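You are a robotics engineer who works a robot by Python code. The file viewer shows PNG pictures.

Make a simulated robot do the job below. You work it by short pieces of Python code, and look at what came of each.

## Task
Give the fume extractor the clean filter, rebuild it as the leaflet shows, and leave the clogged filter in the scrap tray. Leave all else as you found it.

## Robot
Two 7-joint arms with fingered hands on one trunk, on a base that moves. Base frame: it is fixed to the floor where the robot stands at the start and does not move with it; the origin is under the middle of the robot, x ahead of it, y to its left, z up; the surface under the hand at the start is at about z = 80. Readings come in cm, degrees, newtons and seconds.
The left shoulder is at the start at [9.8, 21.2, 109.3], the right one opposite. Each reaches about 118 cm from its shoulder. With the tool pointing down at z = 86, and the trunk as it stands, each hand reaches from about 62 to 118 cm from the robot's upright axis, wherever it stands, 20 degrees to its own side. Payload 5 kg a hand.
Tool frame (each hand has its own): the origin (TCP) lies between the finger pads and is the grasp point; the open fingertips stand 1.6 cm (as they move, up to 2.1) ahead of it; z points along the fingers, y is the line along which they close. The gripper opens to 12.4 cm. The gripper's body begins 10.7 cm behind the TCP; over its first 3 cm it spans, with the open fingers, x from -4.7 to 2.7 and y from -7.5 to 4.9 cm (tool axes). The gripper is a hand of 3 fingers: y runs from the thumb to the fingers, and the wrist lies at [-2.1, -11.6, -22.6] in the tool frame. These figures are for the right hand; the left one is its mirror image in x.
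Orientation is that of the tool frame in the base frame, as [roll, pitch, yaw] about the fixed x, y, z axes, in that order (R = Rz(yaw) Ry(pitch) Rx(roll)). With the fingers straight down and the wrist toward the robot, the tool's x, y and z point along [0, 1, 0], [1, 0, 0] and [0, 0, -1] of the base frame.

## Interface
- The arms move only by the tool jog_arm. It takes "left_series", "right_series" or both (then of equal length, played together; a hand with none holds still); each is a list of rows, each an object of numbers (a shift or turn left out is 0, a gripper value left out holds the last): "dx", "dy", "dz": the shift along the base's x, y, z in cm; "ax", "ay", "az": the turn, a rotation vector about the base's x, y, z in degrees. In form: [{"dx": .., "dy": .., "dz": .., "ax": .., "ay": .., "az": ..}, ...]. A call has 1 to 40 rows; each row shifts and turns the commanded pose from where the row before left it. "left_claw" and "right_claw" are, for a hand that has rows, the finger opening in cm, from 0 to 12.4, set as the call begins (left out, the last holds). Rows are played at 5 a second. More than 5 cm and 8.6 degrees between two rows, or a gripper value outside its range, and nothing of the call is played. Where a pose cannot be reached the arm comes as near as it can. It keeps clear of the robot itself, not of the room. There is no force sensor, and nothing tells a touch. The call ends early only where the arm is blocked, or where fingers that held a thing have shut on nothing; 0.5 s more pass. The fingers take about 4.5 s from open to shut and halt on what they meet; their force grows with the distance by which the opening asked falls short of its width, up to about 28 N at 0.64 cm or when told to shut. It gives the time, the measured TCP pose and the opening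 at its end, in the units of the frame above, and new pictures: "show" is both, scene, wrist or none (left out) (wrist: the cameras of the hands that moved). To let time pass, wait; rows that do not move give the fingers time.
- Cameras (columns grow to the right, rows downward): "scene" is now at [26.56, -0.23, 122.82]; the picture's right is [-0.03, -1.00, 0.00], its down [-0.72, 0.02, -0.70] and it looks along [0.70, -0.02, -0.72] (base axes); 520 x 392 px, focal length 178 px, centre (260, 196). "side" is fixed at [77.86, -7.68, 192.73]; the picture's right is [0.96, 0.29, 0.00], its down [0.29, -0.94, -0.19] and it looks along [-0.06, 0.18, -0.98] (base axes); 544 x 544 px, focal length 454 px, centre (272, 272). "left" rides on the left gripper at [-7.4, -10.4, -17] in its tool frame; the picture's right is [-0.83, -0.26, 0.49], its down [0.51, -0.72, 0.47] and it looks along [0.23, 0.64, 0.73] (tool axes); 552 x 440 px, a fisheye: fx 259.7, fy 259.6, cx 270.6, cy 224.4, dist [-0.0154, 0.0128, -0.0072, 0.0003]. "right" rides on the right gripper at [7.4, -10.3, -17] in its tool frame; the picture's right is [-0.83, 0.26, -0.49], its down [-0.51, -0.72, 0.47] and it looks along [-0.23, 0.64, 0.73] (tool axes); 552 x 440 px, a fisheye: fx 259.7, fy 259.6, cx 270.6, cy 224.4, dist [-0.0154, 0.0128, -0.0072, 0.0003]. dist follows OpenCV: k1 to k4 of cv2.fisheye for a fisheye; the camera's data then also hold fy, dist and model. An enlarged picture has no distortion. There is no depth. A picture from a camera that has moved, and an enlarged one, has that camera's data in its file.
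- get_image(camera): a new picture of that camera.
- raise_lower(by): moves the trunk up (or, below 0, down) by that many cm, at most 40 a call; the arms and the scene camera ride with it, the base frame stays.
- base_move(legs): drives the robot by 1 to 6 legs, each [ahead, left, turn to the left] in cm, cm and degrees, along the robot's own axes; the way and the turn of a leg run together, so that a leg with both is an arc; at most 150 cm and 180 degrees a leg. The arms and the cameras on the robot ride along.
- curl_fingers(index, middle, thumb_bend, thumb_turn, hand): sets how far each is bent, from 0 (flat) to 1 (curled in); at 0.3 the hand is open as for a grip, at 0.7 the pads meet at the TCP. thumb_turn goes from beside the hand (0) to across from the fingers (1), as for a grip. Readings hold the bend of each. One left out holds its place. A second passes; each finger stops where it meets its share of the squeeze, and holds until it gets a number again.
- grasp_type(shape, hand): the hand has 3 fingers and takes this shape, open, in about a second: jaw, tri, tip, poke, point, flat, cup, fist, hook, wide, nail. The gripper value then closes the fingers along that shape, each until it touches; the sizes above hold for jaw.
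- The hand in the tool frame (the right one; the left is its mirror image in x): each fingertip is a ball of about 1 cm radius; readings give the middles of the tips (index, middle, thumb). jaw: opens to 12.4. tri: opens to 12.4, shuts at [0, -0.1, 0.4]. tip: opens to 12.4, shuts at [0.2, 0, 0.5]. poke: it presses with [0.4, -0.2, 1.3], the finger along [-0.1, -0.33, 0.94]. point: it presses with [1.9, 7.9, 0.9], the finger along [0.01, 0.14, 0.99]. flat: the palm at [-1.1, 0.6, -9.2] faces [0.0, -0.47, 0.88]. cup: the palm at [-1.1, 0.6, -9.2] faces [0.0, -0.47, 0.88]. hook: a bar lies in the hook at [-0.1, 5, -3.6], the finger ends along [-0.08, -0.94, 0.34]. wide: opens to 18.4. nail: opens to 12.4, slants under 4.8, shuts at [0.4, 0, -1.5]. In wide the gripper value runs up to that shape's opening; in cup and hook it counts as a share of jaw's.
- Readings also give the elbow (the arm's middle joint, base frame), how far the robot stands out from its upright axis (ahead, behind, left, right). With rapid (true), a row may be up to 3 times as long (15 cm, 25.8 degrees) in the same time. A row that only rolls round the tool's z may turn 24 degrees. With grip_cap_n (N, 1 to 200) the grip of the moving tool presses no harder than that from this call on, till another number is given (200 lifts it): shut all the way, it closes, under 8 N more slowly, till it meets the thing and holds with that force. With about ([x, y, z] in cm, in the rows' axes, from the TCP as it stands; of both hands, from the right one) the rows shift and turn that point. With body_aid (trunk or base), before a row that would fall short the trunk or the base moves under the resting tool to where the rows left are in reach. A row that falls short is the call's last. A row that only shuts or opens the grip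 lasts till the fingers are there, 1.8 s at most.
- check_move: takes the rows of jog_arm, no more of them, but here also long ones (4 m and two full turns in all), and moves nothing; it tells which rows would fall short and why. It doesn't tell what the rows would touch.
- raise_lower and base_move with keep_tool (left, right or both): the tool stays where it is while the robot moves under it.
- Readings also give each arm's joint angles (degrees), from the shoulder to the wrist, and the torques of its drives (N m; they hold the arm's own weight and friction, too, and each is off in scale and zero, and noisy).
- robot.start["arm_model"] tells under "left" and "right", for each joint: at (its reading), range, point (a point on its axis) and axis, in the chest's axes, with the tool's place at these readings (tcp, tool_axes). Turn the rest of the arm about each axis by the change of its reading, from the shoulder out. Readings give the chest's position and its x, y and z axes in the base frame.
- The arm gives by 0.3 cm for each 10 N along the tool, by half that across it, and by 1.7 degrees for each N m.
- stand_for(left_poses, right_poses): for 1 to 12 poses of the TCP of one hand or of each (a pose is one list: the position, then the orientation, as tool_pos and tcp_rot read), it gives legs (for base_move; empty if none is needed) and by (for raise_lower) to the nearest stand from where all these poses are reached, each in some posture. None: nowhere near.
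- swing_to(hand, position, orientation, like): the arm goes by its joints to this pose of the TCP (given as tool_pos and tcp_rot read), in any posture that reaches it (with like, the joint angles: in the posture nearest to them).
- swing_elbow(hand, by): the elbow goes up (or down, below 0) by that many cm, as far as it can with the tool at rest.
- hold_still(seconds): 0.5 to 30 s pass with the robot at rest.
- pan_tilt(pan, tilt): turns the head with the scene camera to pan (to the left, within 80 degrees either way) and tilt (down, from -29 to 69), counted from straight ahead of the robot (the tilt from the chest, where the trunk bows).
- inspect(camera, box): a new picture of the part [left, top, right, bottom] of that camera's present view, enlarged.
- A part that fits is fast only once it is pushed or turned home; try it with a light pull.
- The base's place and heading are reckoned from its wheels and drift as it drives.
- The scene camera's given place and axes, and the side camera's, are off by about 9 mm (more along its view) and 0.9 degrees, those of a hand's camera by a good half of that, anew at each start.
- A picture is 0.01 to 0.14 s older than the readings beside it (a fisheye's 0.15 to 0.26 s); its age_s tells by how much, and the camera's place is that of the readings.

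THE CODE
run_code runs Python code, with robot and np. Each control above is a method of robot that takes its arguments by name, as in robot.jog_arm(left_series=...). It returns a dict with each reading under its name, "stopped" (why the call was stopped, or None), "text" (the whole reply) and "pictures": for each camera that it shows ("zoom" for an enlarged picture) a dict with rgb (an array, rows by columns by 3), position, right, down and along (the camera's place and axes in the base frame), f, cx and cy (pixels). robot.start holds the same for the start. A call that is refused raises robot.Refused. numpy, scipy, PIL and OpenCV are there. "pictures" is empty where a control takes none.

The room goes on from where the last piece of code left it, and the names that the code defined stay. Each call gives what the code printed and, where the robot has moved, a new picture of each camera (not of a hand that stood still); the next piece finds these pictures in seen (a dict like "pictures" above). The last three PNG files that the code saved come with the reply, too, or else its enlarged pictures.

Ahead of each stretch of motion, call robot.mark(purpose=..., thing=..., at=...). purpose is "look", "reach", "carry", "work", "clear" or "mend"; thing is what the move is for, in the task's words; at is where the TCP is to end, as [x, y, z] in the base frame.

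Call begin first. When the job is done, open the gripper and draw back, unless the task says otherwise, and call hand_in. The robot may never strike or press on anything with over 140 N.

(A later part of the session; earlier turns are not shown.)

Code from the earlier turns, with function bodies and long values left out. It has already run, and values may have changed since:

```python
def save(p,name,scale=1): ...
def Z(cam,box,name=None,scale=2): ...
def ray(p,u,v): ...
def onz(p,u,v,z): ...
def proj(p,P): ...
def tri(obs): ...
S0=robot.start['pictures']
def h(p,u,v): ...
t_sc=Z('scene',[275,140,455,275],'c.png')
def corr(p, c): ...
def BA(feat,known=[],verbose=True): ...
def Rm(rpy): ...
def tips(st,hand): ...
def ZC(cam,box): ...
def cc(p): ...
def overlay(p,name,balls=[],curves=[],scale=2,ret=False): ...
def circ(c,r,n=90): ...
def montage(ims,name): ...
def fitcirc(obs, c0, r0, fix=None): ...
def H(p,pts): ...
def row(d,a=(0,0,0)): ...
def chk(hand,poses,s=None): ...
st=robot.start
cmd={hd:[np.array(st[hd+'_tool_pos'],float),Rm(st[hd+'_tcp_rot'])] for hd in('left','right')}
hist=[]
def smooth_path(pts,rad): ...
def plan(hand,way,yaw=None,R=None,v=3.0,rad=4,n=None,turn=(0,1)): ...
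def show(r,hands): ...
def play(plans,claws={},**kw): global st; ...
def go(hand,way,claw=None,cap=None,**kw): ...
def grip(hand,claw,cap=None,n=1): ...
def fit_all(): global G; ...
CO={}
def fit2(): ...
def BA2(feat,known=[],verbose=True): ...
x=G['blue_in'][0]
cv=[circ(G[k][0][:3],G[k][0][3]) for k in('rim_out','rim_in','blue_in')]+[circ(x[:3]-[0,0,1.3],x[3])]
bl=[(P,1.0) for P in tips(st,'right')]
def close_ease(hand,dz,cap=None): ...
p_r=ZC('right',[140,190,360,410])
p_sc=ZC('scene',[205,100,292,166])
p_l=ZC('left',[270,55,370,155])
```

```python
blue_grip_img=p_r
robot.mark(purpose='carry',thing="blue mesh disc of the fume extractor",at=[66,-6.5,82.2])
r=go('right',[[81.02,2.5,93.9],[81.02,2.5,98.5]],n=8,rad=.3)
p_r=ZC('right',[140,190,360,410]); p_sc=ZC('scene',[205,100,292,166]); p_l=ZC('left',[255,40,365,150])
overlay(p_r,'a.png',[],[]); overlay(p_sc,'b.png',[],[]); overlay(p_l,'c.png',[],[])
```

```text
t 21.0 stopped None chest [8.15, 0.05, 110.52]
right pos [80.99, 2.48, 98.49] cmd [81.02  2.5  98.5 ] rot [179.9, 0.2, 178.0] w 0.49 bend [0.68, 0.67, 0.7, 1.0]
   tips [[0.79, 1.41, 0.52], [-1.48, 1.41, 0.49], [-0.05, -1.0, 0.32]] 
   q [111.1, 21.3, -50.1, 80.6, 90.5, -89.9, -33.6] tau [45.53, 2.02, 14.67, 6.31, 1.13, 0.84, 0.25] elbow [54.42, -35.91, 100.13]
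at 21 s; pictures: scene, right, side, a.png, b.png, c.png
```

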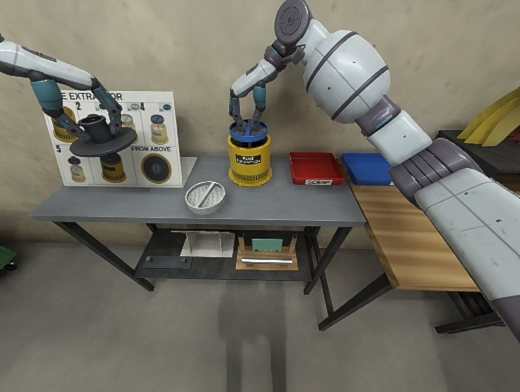

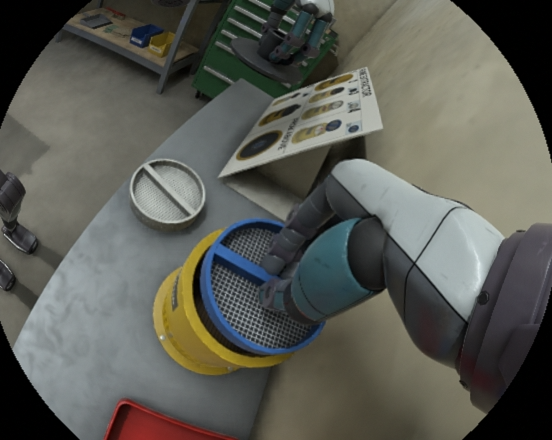

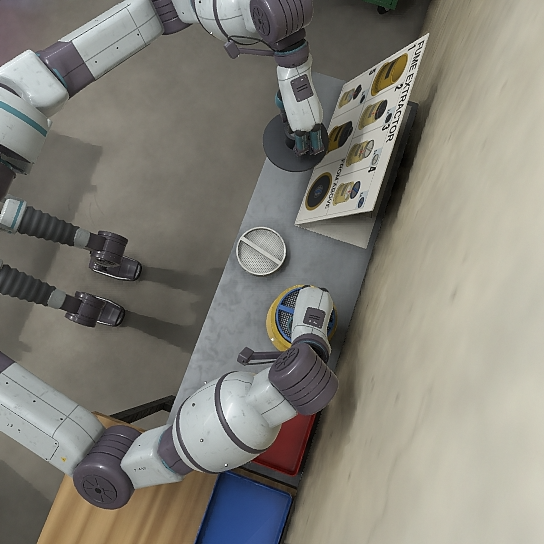

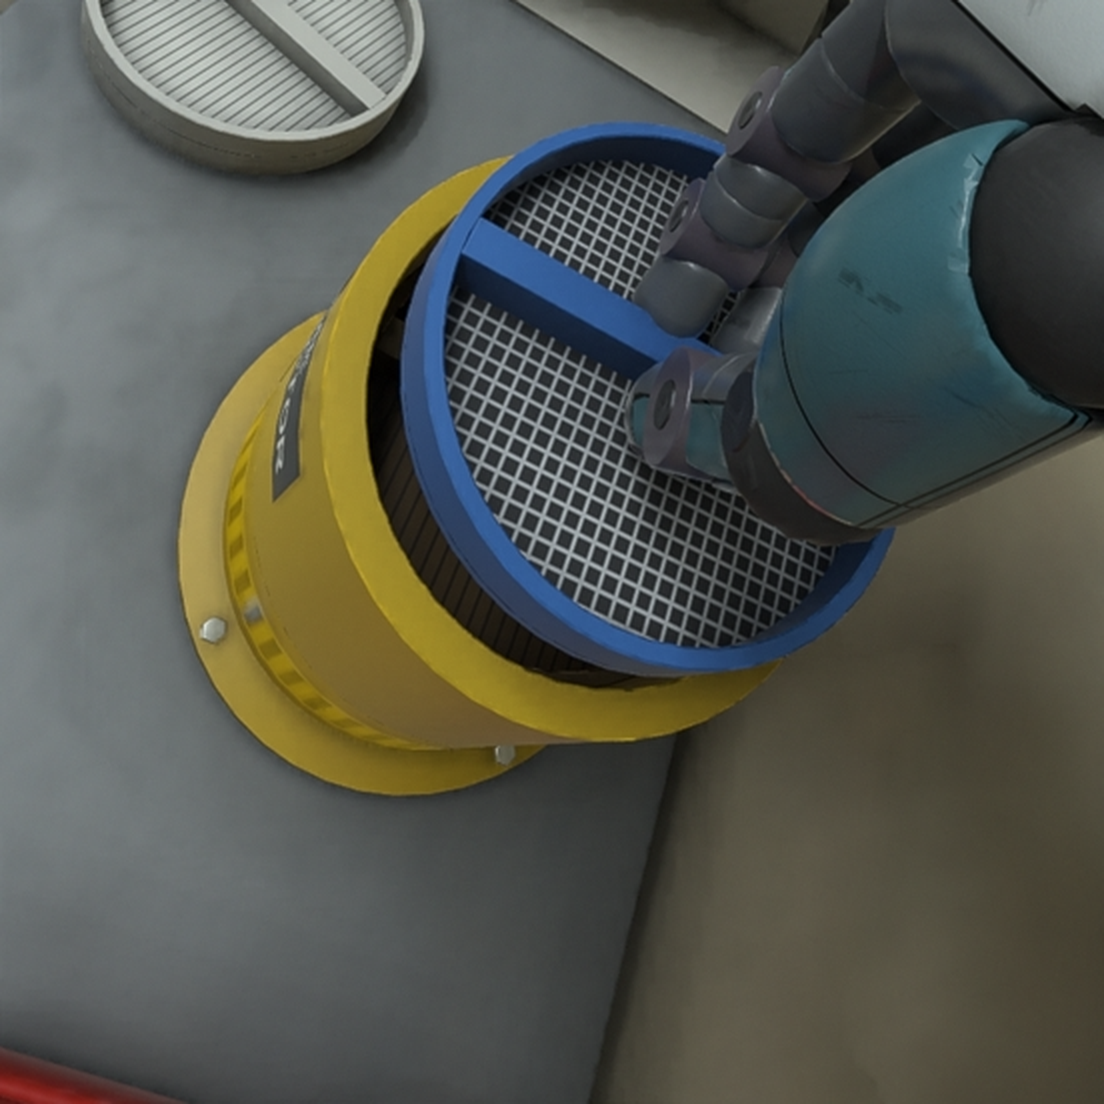

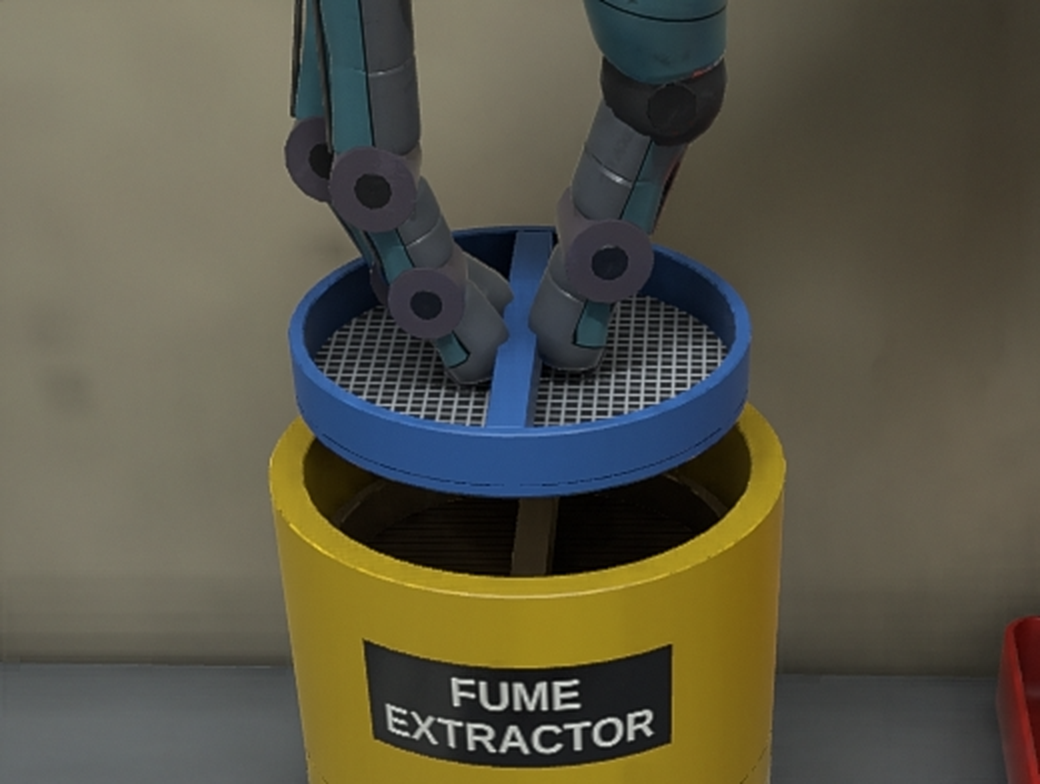

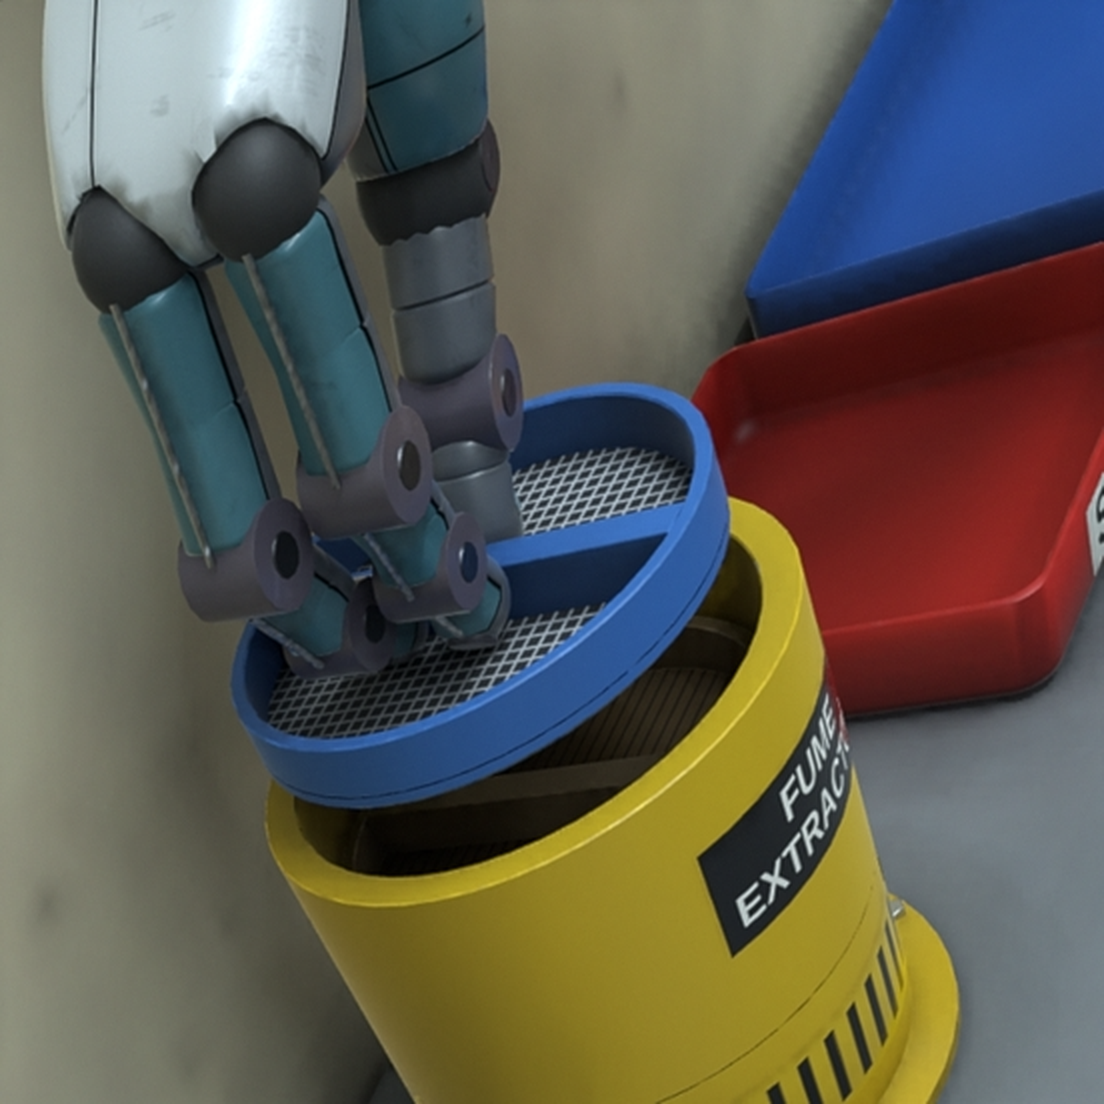

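```python
blue_held_img=p_r; blue_held_meas=dict(hist[-1])
bt=fitcirc(H(p_sc,[(530,227),(289,325),(751,325),(520,436)])+H(p_r,[(630,122),(418,340),(710,670),(860,598)])+H(p_l,[(610,382),(231,685),(330,752)]),[81,2.6,98],6.2); print(bt)
x=bt[0]
print(fitcirc(H(p_sc,[(520,497),(380,474),(680,462)])+H(p_l,[(360,807),(560,738),(700,607)]),[81,2.6,96],6.2,{0:x[0],1:x[1],3:x[3]}))
r=go('right',[[66,-6.5,98.5],[66,-6.5,82.05]],v=3.0,rad=4)
p_r=ZC('right',[140,190,360,410]); p_sc=ZC('scene',[230,150,330,225]); o_sd2=ZC('side',[255,275,350,370])
overlay(p_r,'a.png',[],[]); overlay(p_sc,'b.png',[],[]); overlay(o_sd2,'c.png',[],[])
```

```text
(array([81.09,  2.67, 97.69,  6.16]), 0.31)
(array([81.09,  2.67, 95.97,  6.16]), 0.34)
t 24.6 stopped None chest [8.15, 0.04, 110.57]
right pos [66.13, -6.43, 82.03] cmd [66.   -6.5  82.05] rot [179.9, 0.1, 178.0] w 0.49 bend [0.68, 0.67, 0.7, 1.0]
   tips [[0.79, 1.41, 0.52], [-1.48, 1.41, 0.49], [-0.05, -1.0, 0.32]] 
   q [89.2, 40.5, -48.2, 110.8, 87.5, -80.9, -30.0] tau [35.36, 7.19, 15.66, 6.0, 0.93, 1.0, 0.08] elbow [41.94, -50.28, 88.67]
at 25 s; pictures: scene, right, side, a.png, b.png, c.png
```

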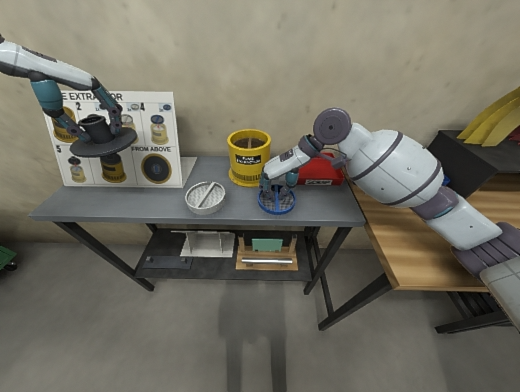

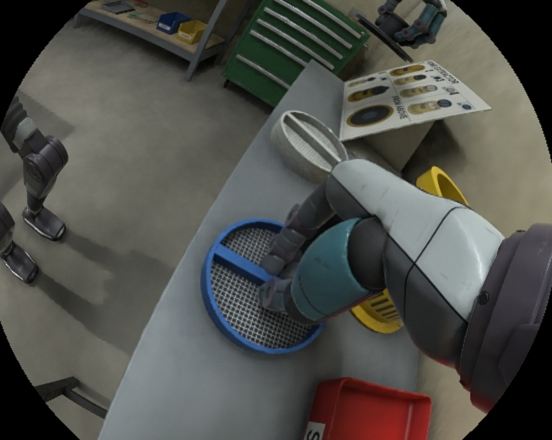

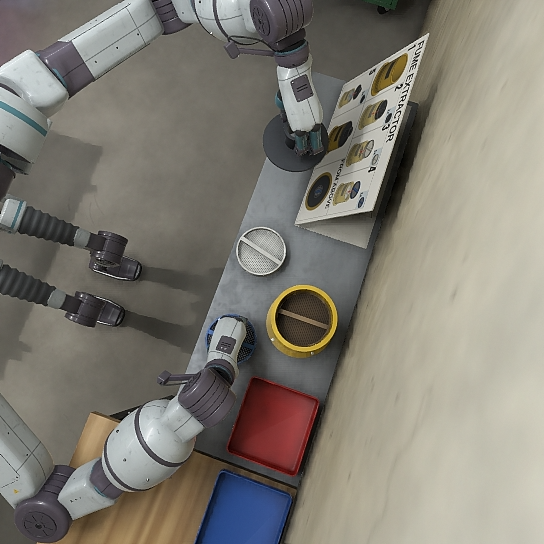

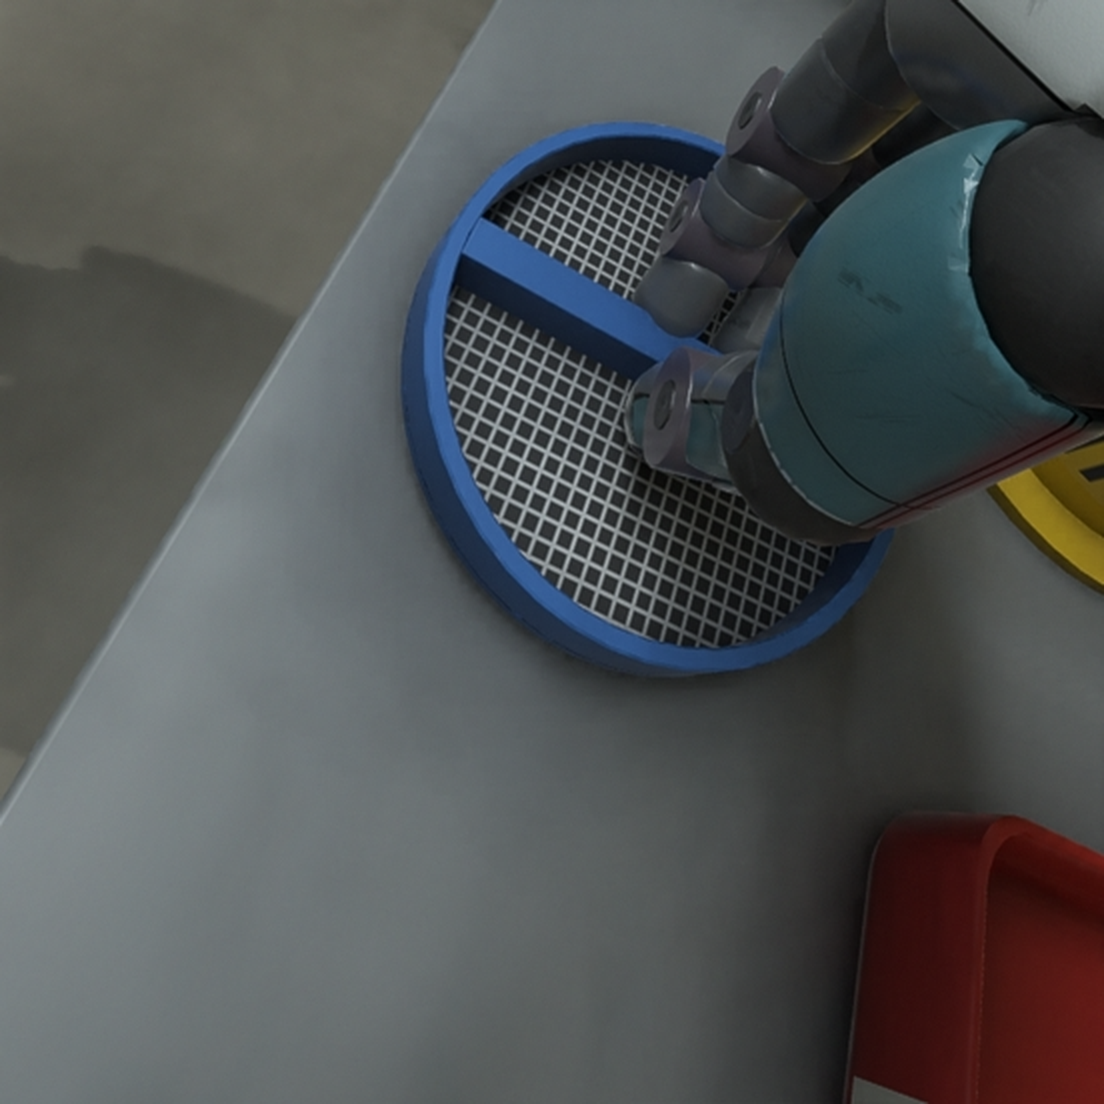

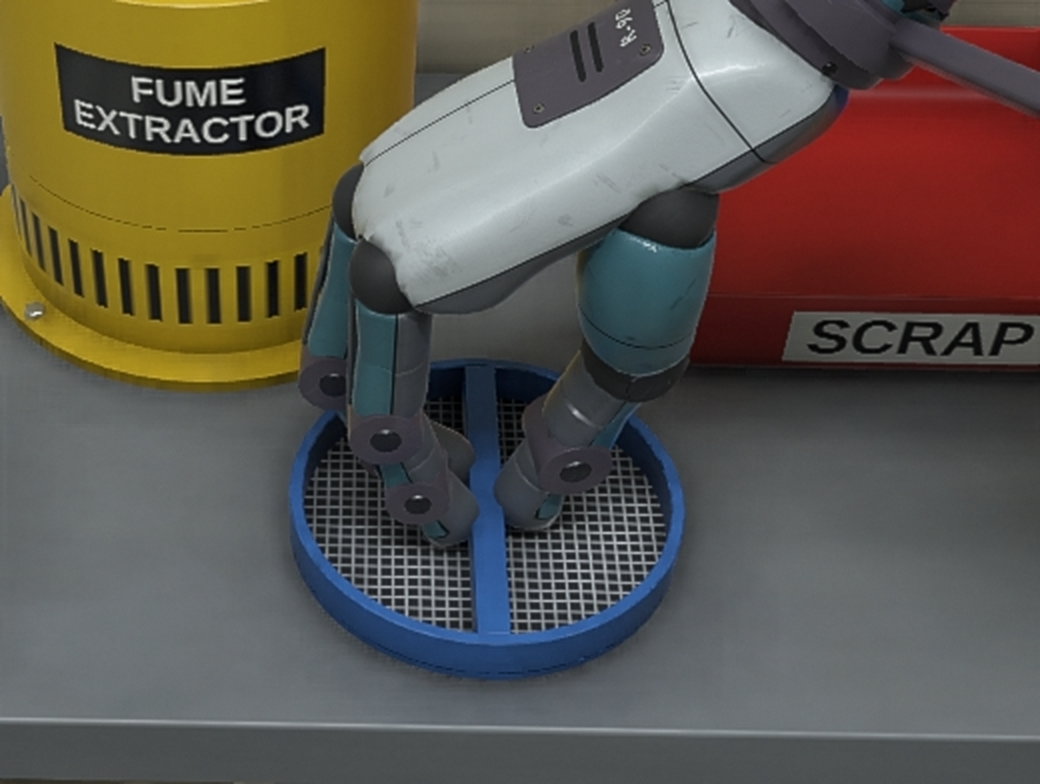

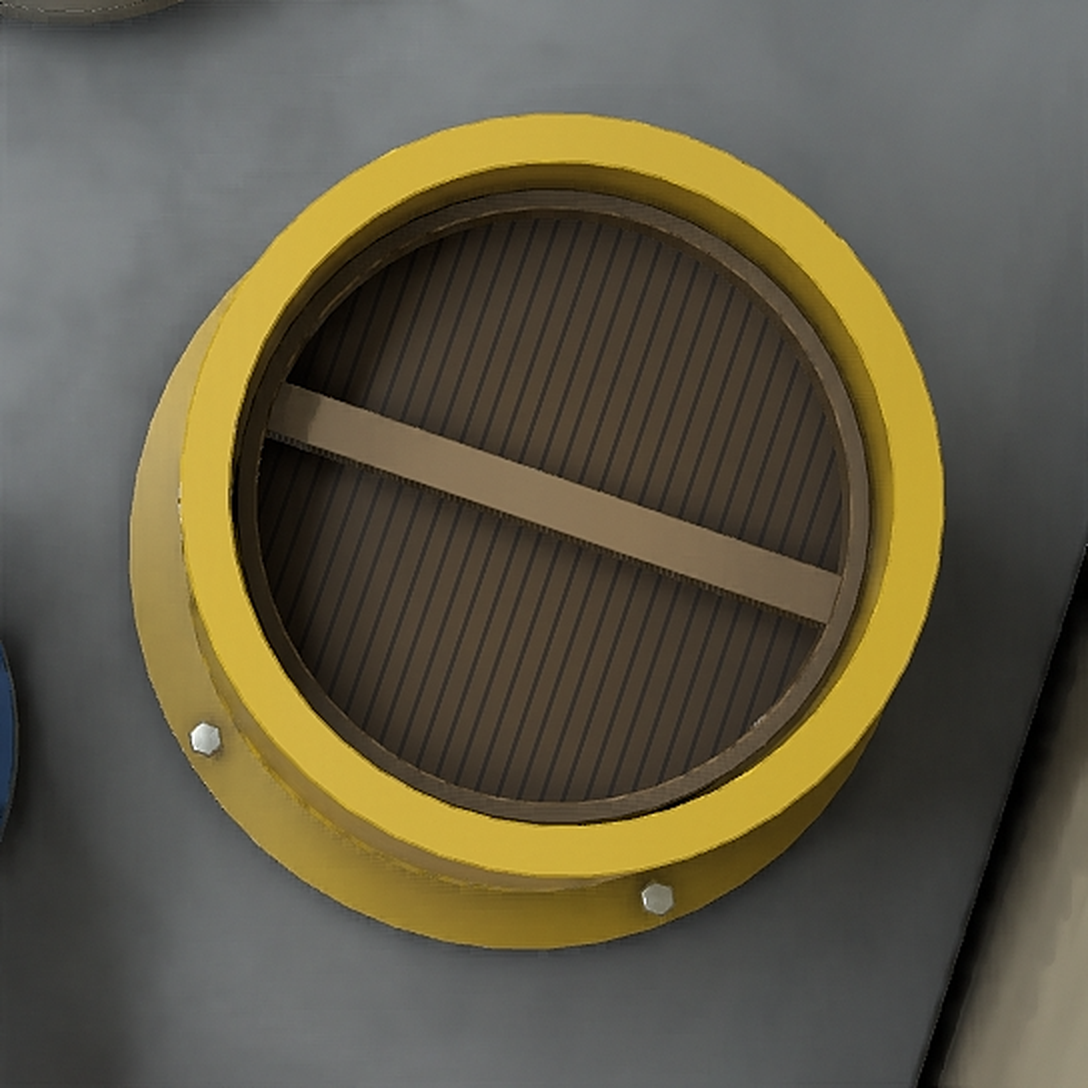

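```python
B=[onz(cc(o_sd2),u/2,v/2,91.24) for u,v in [(283,382),(267,430),(841,577),(825,624)]]
print(np.array(B),np.mean(B,0)); d=B[2]+B[3]-B[0]-B[1]; print(np.degrees(np.arctan2(d[1],d[0])))
r=go('right',[[66,-6.5,81.83]],n=1)
b_sc=ZC('scene',[205,113,292,179]); b_l=ZC('left',[270,55,370,155])
cv=[circ([81,2.61,91.24],5.74),circ([81,2.61,89.84],5.74),circ([81,2.61,93.86],6.26)]
overlay(b_sc,'a.png',[],cv);overlay(b_l,'b.png',[],cv)
```

```text
[[75.28  3.3  91.24]
 [75.26  2.32 91.24]
 [86.71  2.89 91.24]
 [86.66  1.93 91.24]] [80.98  2.61 91.24]
-2.0135818082032535
t 25.0 stopped None chest [8.1, -0.11, 110.56]
right pos [66.15, -6.42, 82.01] cmd [66.   -6.5  81.83] rot [179.9, 0.2, 178.0] w 0.49 bend [0.68, 0.67, 0.7, 1.0]
   tips [[0.79, 1.41, 0.52], [-1.48, 1.41, 0.49], [-0.05, -1.0, 0.32]] 
   q [89.1, 40.5, -48.2, 110.8, 87.4, -80.9, -30.0] tau [31.58, 7.96, 12.56, 5.45, 0.75, 0.67, 0.11] elbow [41.94, -50.28, 88.67]
at 25 s; pictures: scene, side, a.png, b.png
```

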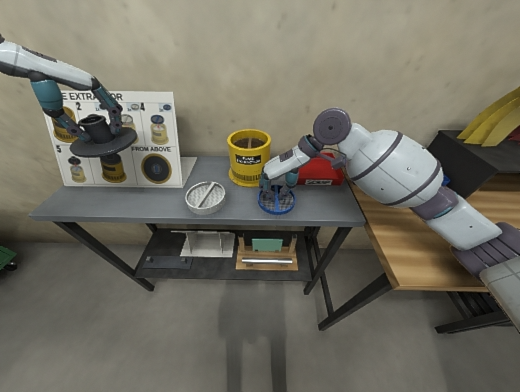

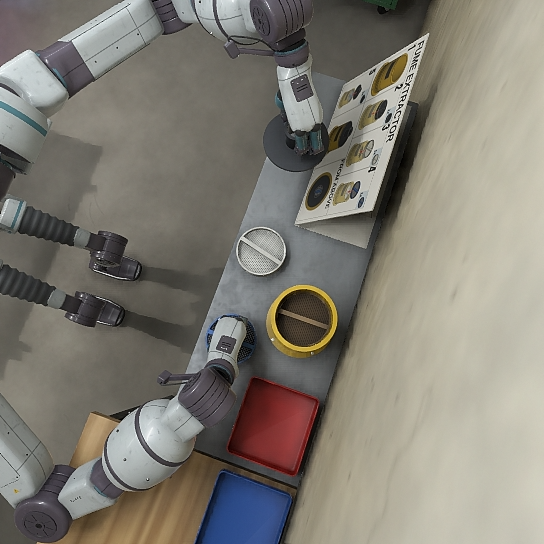

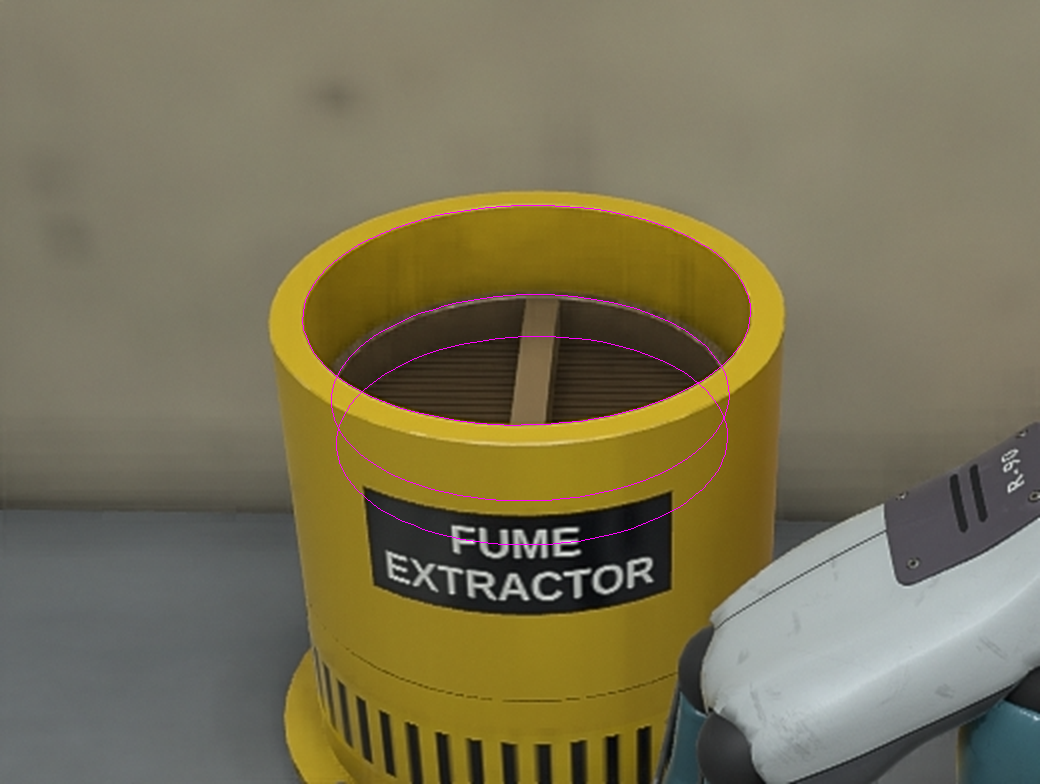

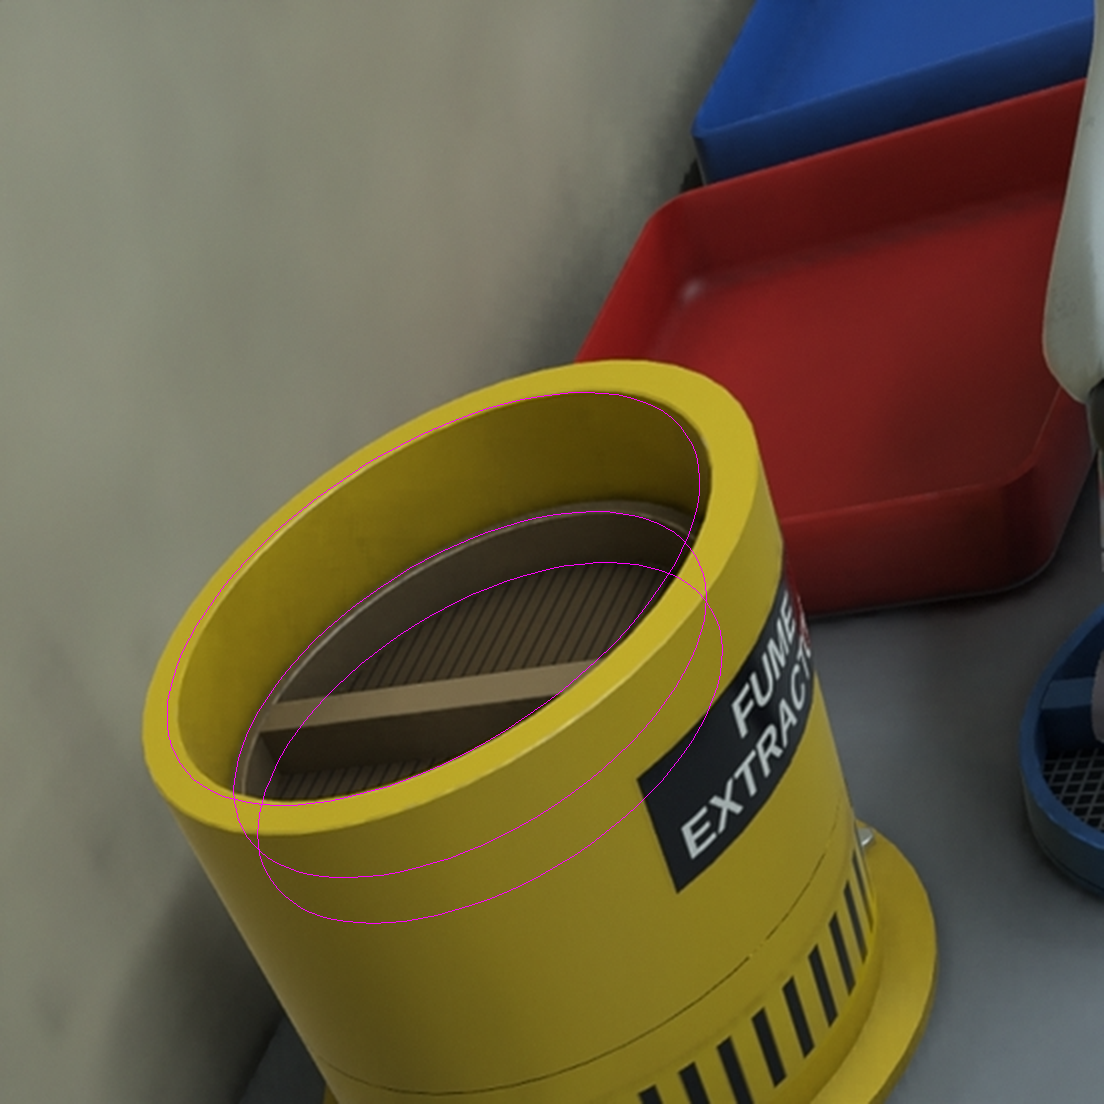

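```python
def release(hand,dz,claw=2.6,n=3):
    end=[cmd[hand][0]+[0,0,dz],cmd[hand][1]]
    return play({hand:([row([0,0,dz])]+[row([0,0,0])]*n,end)},{hand:claw})
robot.mark(purpose='clear',thing="blue mesh disc of the fume extractor",at=[66,-6.5,82.15])
r=release('right',0.3)
assert not r['stopped'] and r['right_width']>1.8
t=[81.02,2.52,91.7]
robot.mark(purpose='reach',thing="clogged filter",at=t)
r=go('right',[[66,-6.5,99],[81.02,2.52,99],t],v=3.2,rad=[6,3.5])
p_r=ZC('right',[140,190,360,410]); p_sc=ZC('scene',[205,100,292,166])
overlay(p_r,'a.png',[],[]); overlay(p_sc,'b.png',[],[])
```

```text
t 26.3 stopped None chest [8.13, -0.1, 110.55]
right pos [66.13, -6.4, 82.13] cmd [66.   -6.5  82.13] rot [179.9, 0.2, 178.0] w 2.74 bend [0.61, 0.61, 0.61, 1.0]
   tips [[0.87, 2.39, 0.6], [-1.48, 2.44, 0.44], [-0.04, -2.4, 0.29]] 
   q [89.2, 40.5, -48.1, 110.8, 87.4, -81.0, -29.9] tau [34.93, 8.92, 14.91, 6.55, 1.26, 0.97, 0.31] elbow [41.94, -50.28, 88.67]
t 30.2 stopped None chest [8.11, -0.12, 110.51]
right pos [81.03, 2.62, 91.88] cmd [81.02  2.52 91.7 ] rot [179.9, 0.3, 178.0] w 2.7 bend [0.62, 0.62, 0.61, 1.0]
   tips [[0.93, 2.21, 0.45], [-1.47, 2.32, 0.41], [0.02, -2.38, 0.33]] 
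   q [106.3, 22.3, -51.4, 82.2, 88.2, -86.3, -35.6] tau [43.63, 2.24, 13.46, 6.72, 1.07, 0.78, 0.16] elbow [52.87, -36.81, 96.29]
at 30 s; pictures: scene, right, side, a.png, b.png
```

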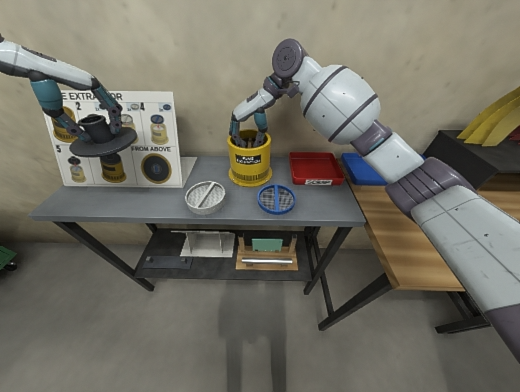

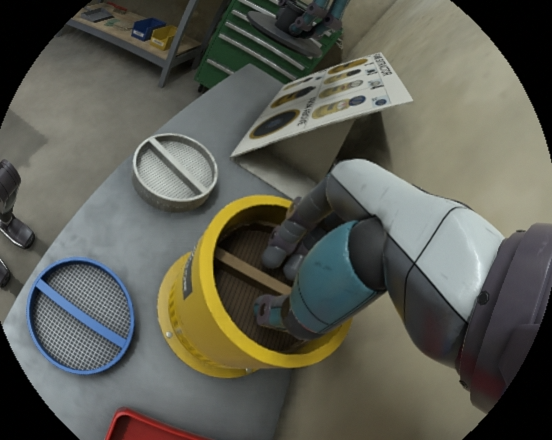

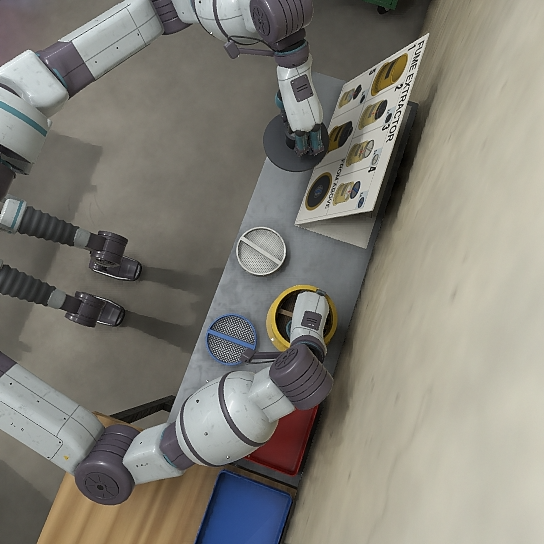

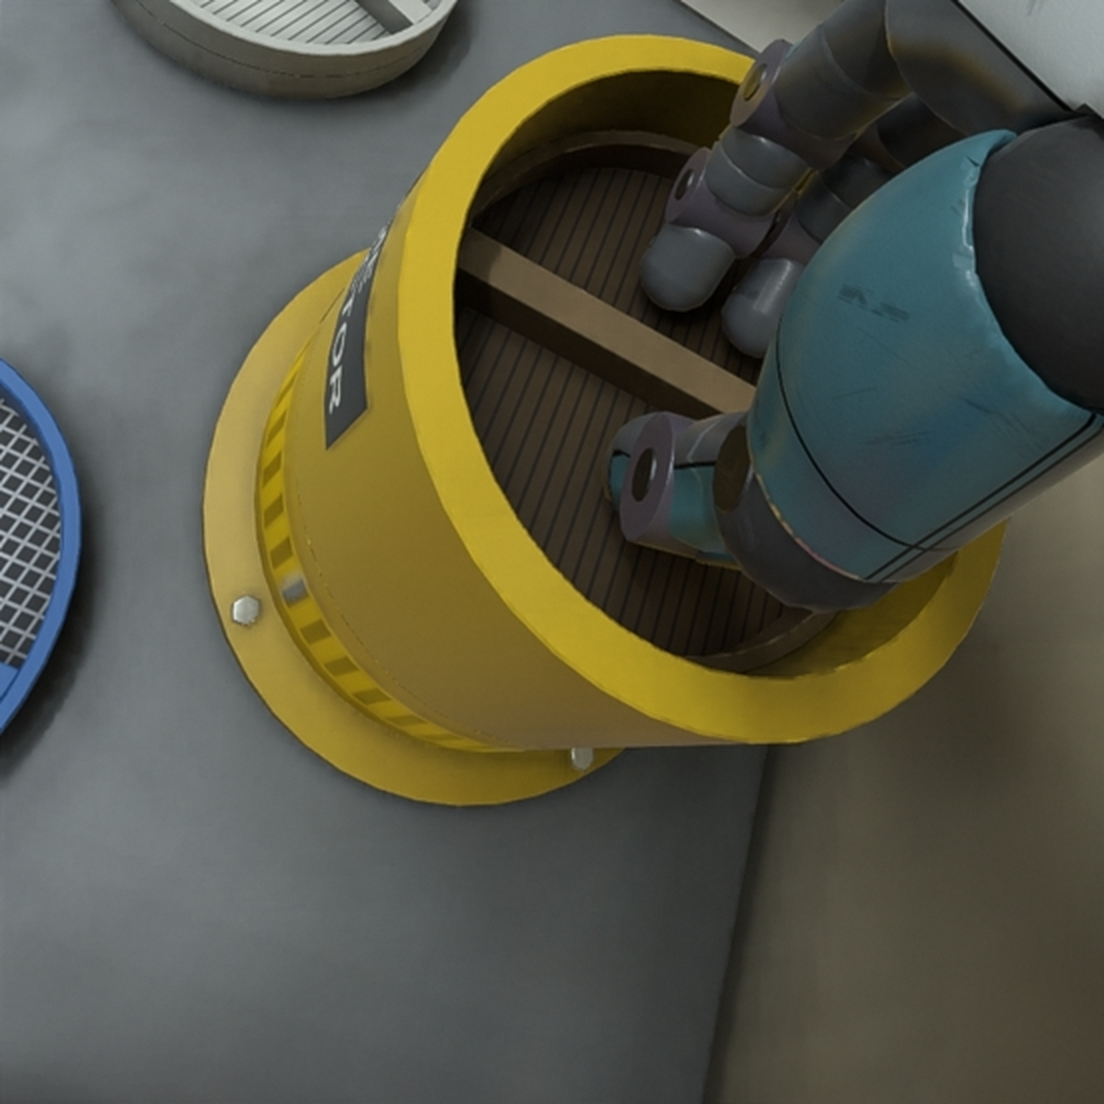

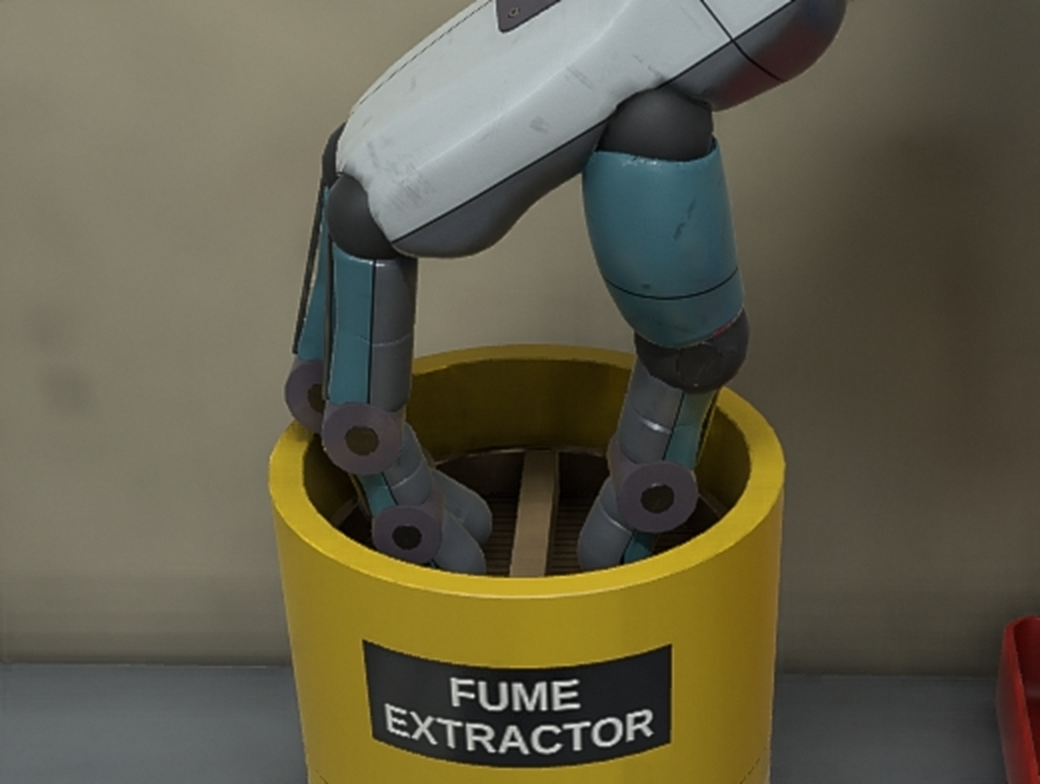

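```python
r=close_ease('right',0.07)
assert 0.3<r['right_width']<1.2
clog_grip_img=ZC('right',[140,190,360,410]); clog_grip_meas=dict(hist[-1])
robot.mark(purpose='carry',thing="clogged filter",at=[81.5,-22,83.4])
r=go('right',[[81.02,2.5,99.3]],n=10)
p_r=ZC('right',[140,190,360,410]); p_sc=ZC('scene',[205,100,292,166]); t_sd=ZC('side',[215,365,335,485])
overlay(p_r,'a.png',[],[]); overlay(p_sc,'b.png',[],[])
for uv in [(83,72),(330,75),(403,222),(108,219)]: print('tray',onz(cc(t_sc),uv[0]/2,uv[1]/2,82.9))
S0['side']['cam']='side'
for uv in [(255,376),(321,397),(298,476),(227,454)]: print('tray',onz(cc(S0['side']),uv[0],uv[1],82.9))
```

```text
t 32.7 stopped None chest [8.12, 0.07, 110.42]
right pos [81.02, 2.62, 91.7] cmd [81.02  2.52 91.77] rot [179.8, 0.2, 178.0] w 0.65 bend [0.69, 0.69, 0.68, 1.0]
   tips [[0.74, 1.18, 0.45], [-1.5, 1.21, 0.42], [0.02, -1.21, 0.3]] 
   q [106.2, 22.3, -51.4, 82.2, 88.3, -86.3, -35.7] tau [43.96, 3.26, 14.94, 6.69, 0.94, 0.81, 0.09] elbow [53.03, -36.56, 96.23]
t 35.0 stopped None chest [8.12, 0.07, 110.47]
right pos [81.1, 2.62, 99.24] cmd [81.02  2.5  99.3 ] rot [179.9, 0.2, 178.0] w 0.62 bend [0.69, 0.69, 0.68, 1.0]
   tips [[0.74, 1.18, 0.45], [-1.5, 1.21, 0.42], [0.02, -1.21, 0.3]] 
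   q [111.7, 21.1, -50.0, 80.3, 90.8, -90.3, -33.4] tau [45.81, 2.18, 15.0, 6.09, 1.26, 0.9, 0.23] elbow [54.39, -35.69, 100.55]
tray [ 90.31 -13.43  82.9 ]
tray [ 89.8  -31.14  82.9 ]
tray [ 73.43 -30.66  82.9 ]
tray [ 73.88 -12.77  82.9 ]
tray [ 74.26 -12.73  82.9 ]
tray [ 90.4  -12.71  82.9 ]
tray [ 90.22 -30.83  82.9 ]
tray [ 73.43 -31.14  82.9 ]
at 35 s; pictures: scene, right, side, a.png, b.png
```

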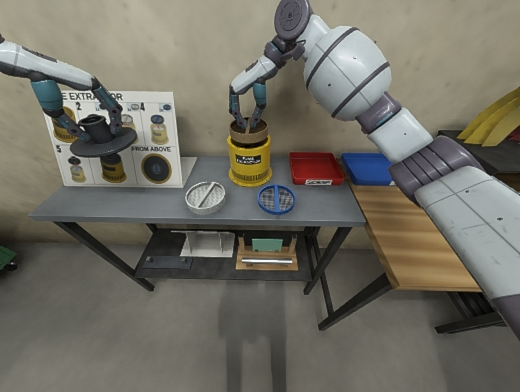

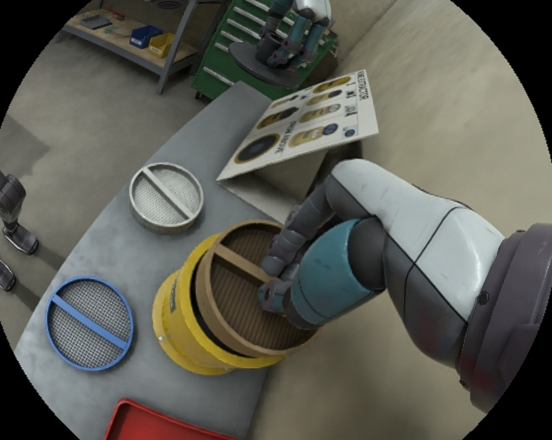

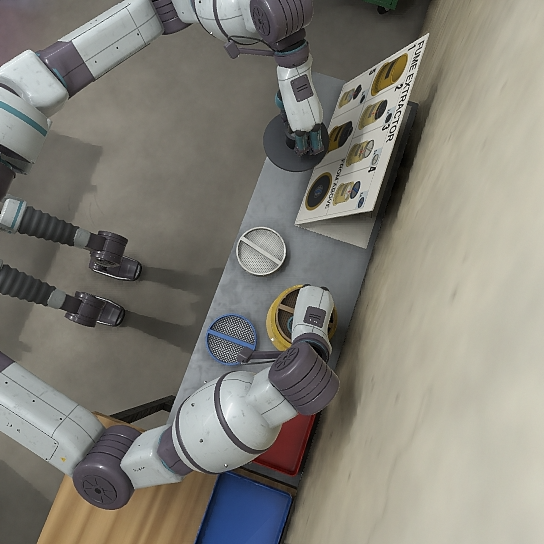

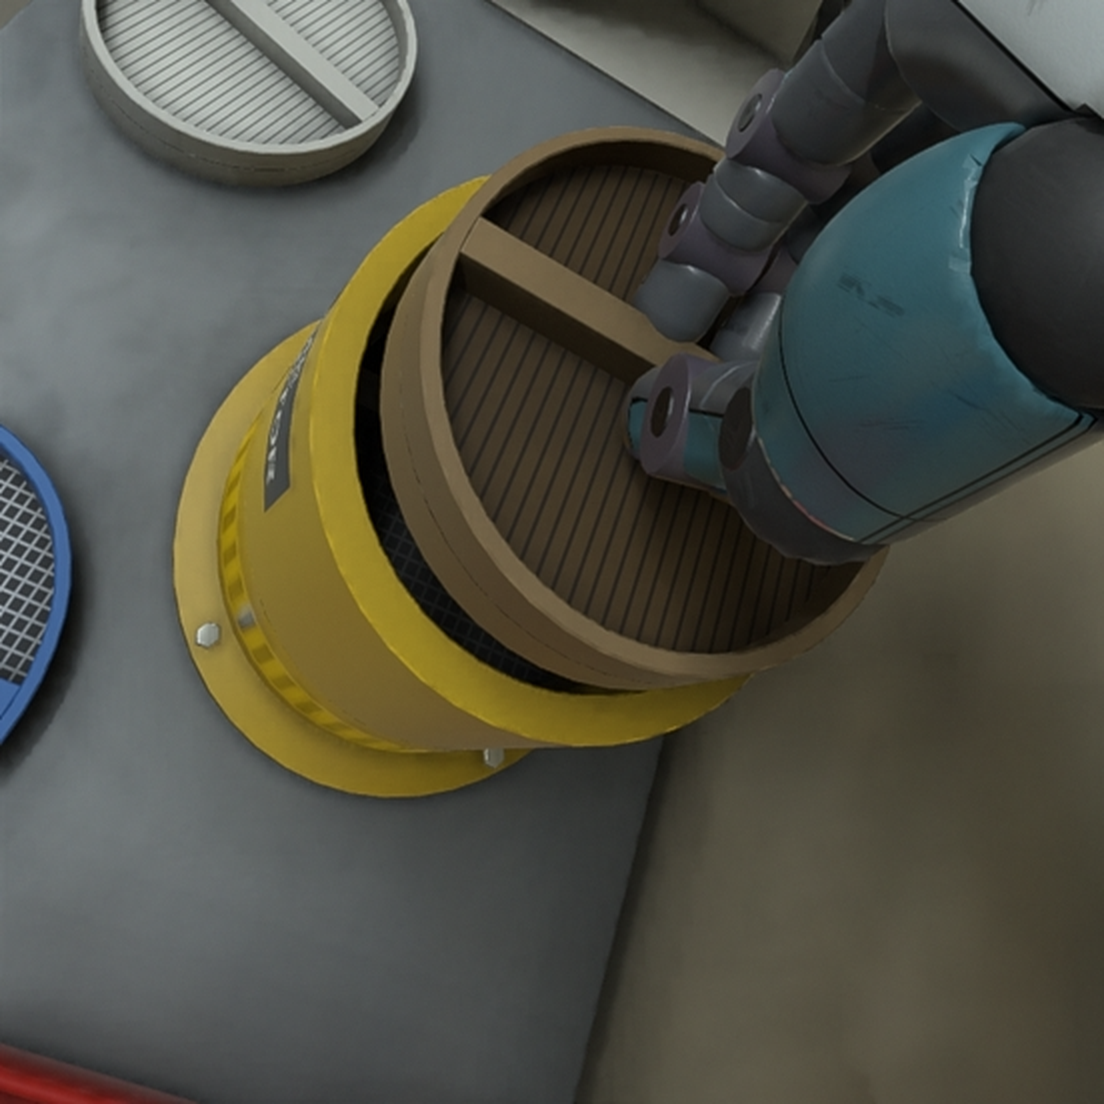

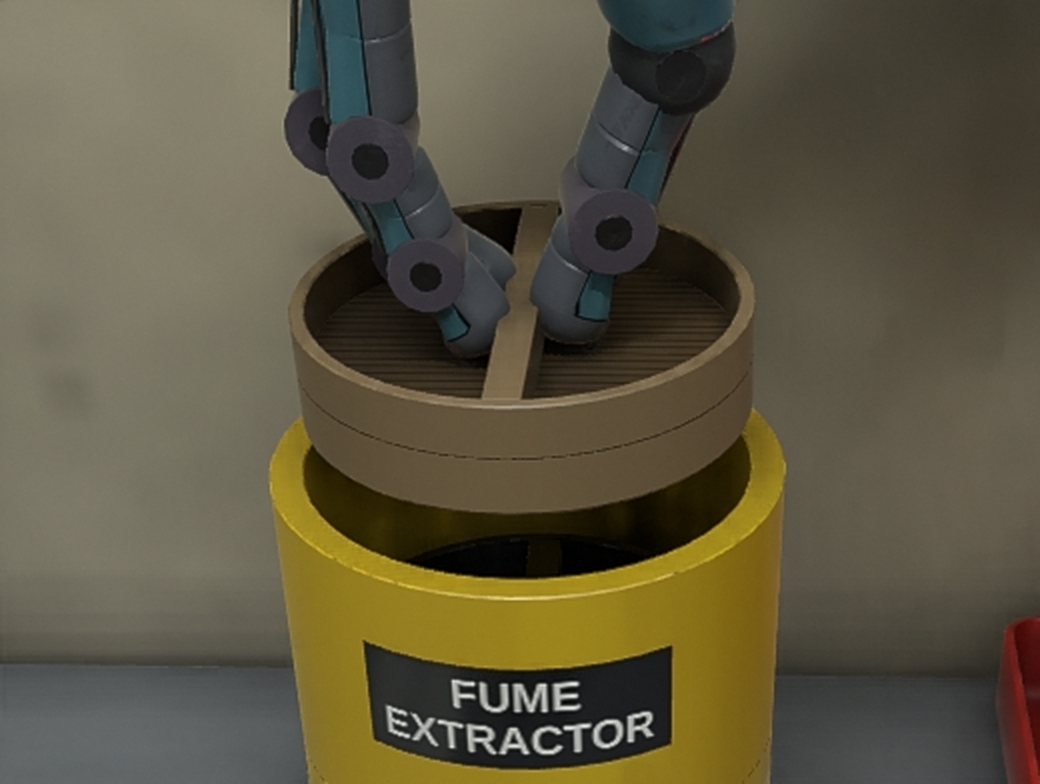

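```python
clog_held_img=p_r; clog_held_sc=p_sc; clog_held_meas=dict(hist[-1]); clog_held_sd=ZC('side',[255,275,350,370]); clog_held_l=ZC('left',[255,40,365,150])
r=go('right',[[81.7,-21.9,99.3],[81.7,-21.9,83.3]],v=3.2,rad=8)
p_r=ZC('right',[140,190,360,410]); p_sc=ZC('scene',[270,130,360,198]); o_sd3=ZC('side',[255,275,350,370])
overlay(p_r,'a.png',[],[]); overlay(p_sc,'b.png',[],[]); overlay(o_sd3,'c.png',[],[])
```

```text
t 38.9 stopped None chest [8.03, 0.05, 110.54]
right pos [81.63, -21.89, 83.57] cmd [ 81.7 -21.9  83.3] rot [179.9, 0.3, 178.0] w 0.58 bend [0.7, 0.69, 0.68, 1.0]
   tips [[0.74, 1.18, 0.45], [-1.5, 1.21, 0.42], [0.02, -1.21, 0.3]] 
   q [96.7, 40.1, -45.1, 80.8, 94.6, -88.9, -55.5] tau [37.19, 8.98, 13.21, 6.4, 1.19, 0.19, 0.08] elbow [44.31, -50.15, 92.78]
at 39 s; pictures: scene, right, side, a.png, b.png, c.png
```

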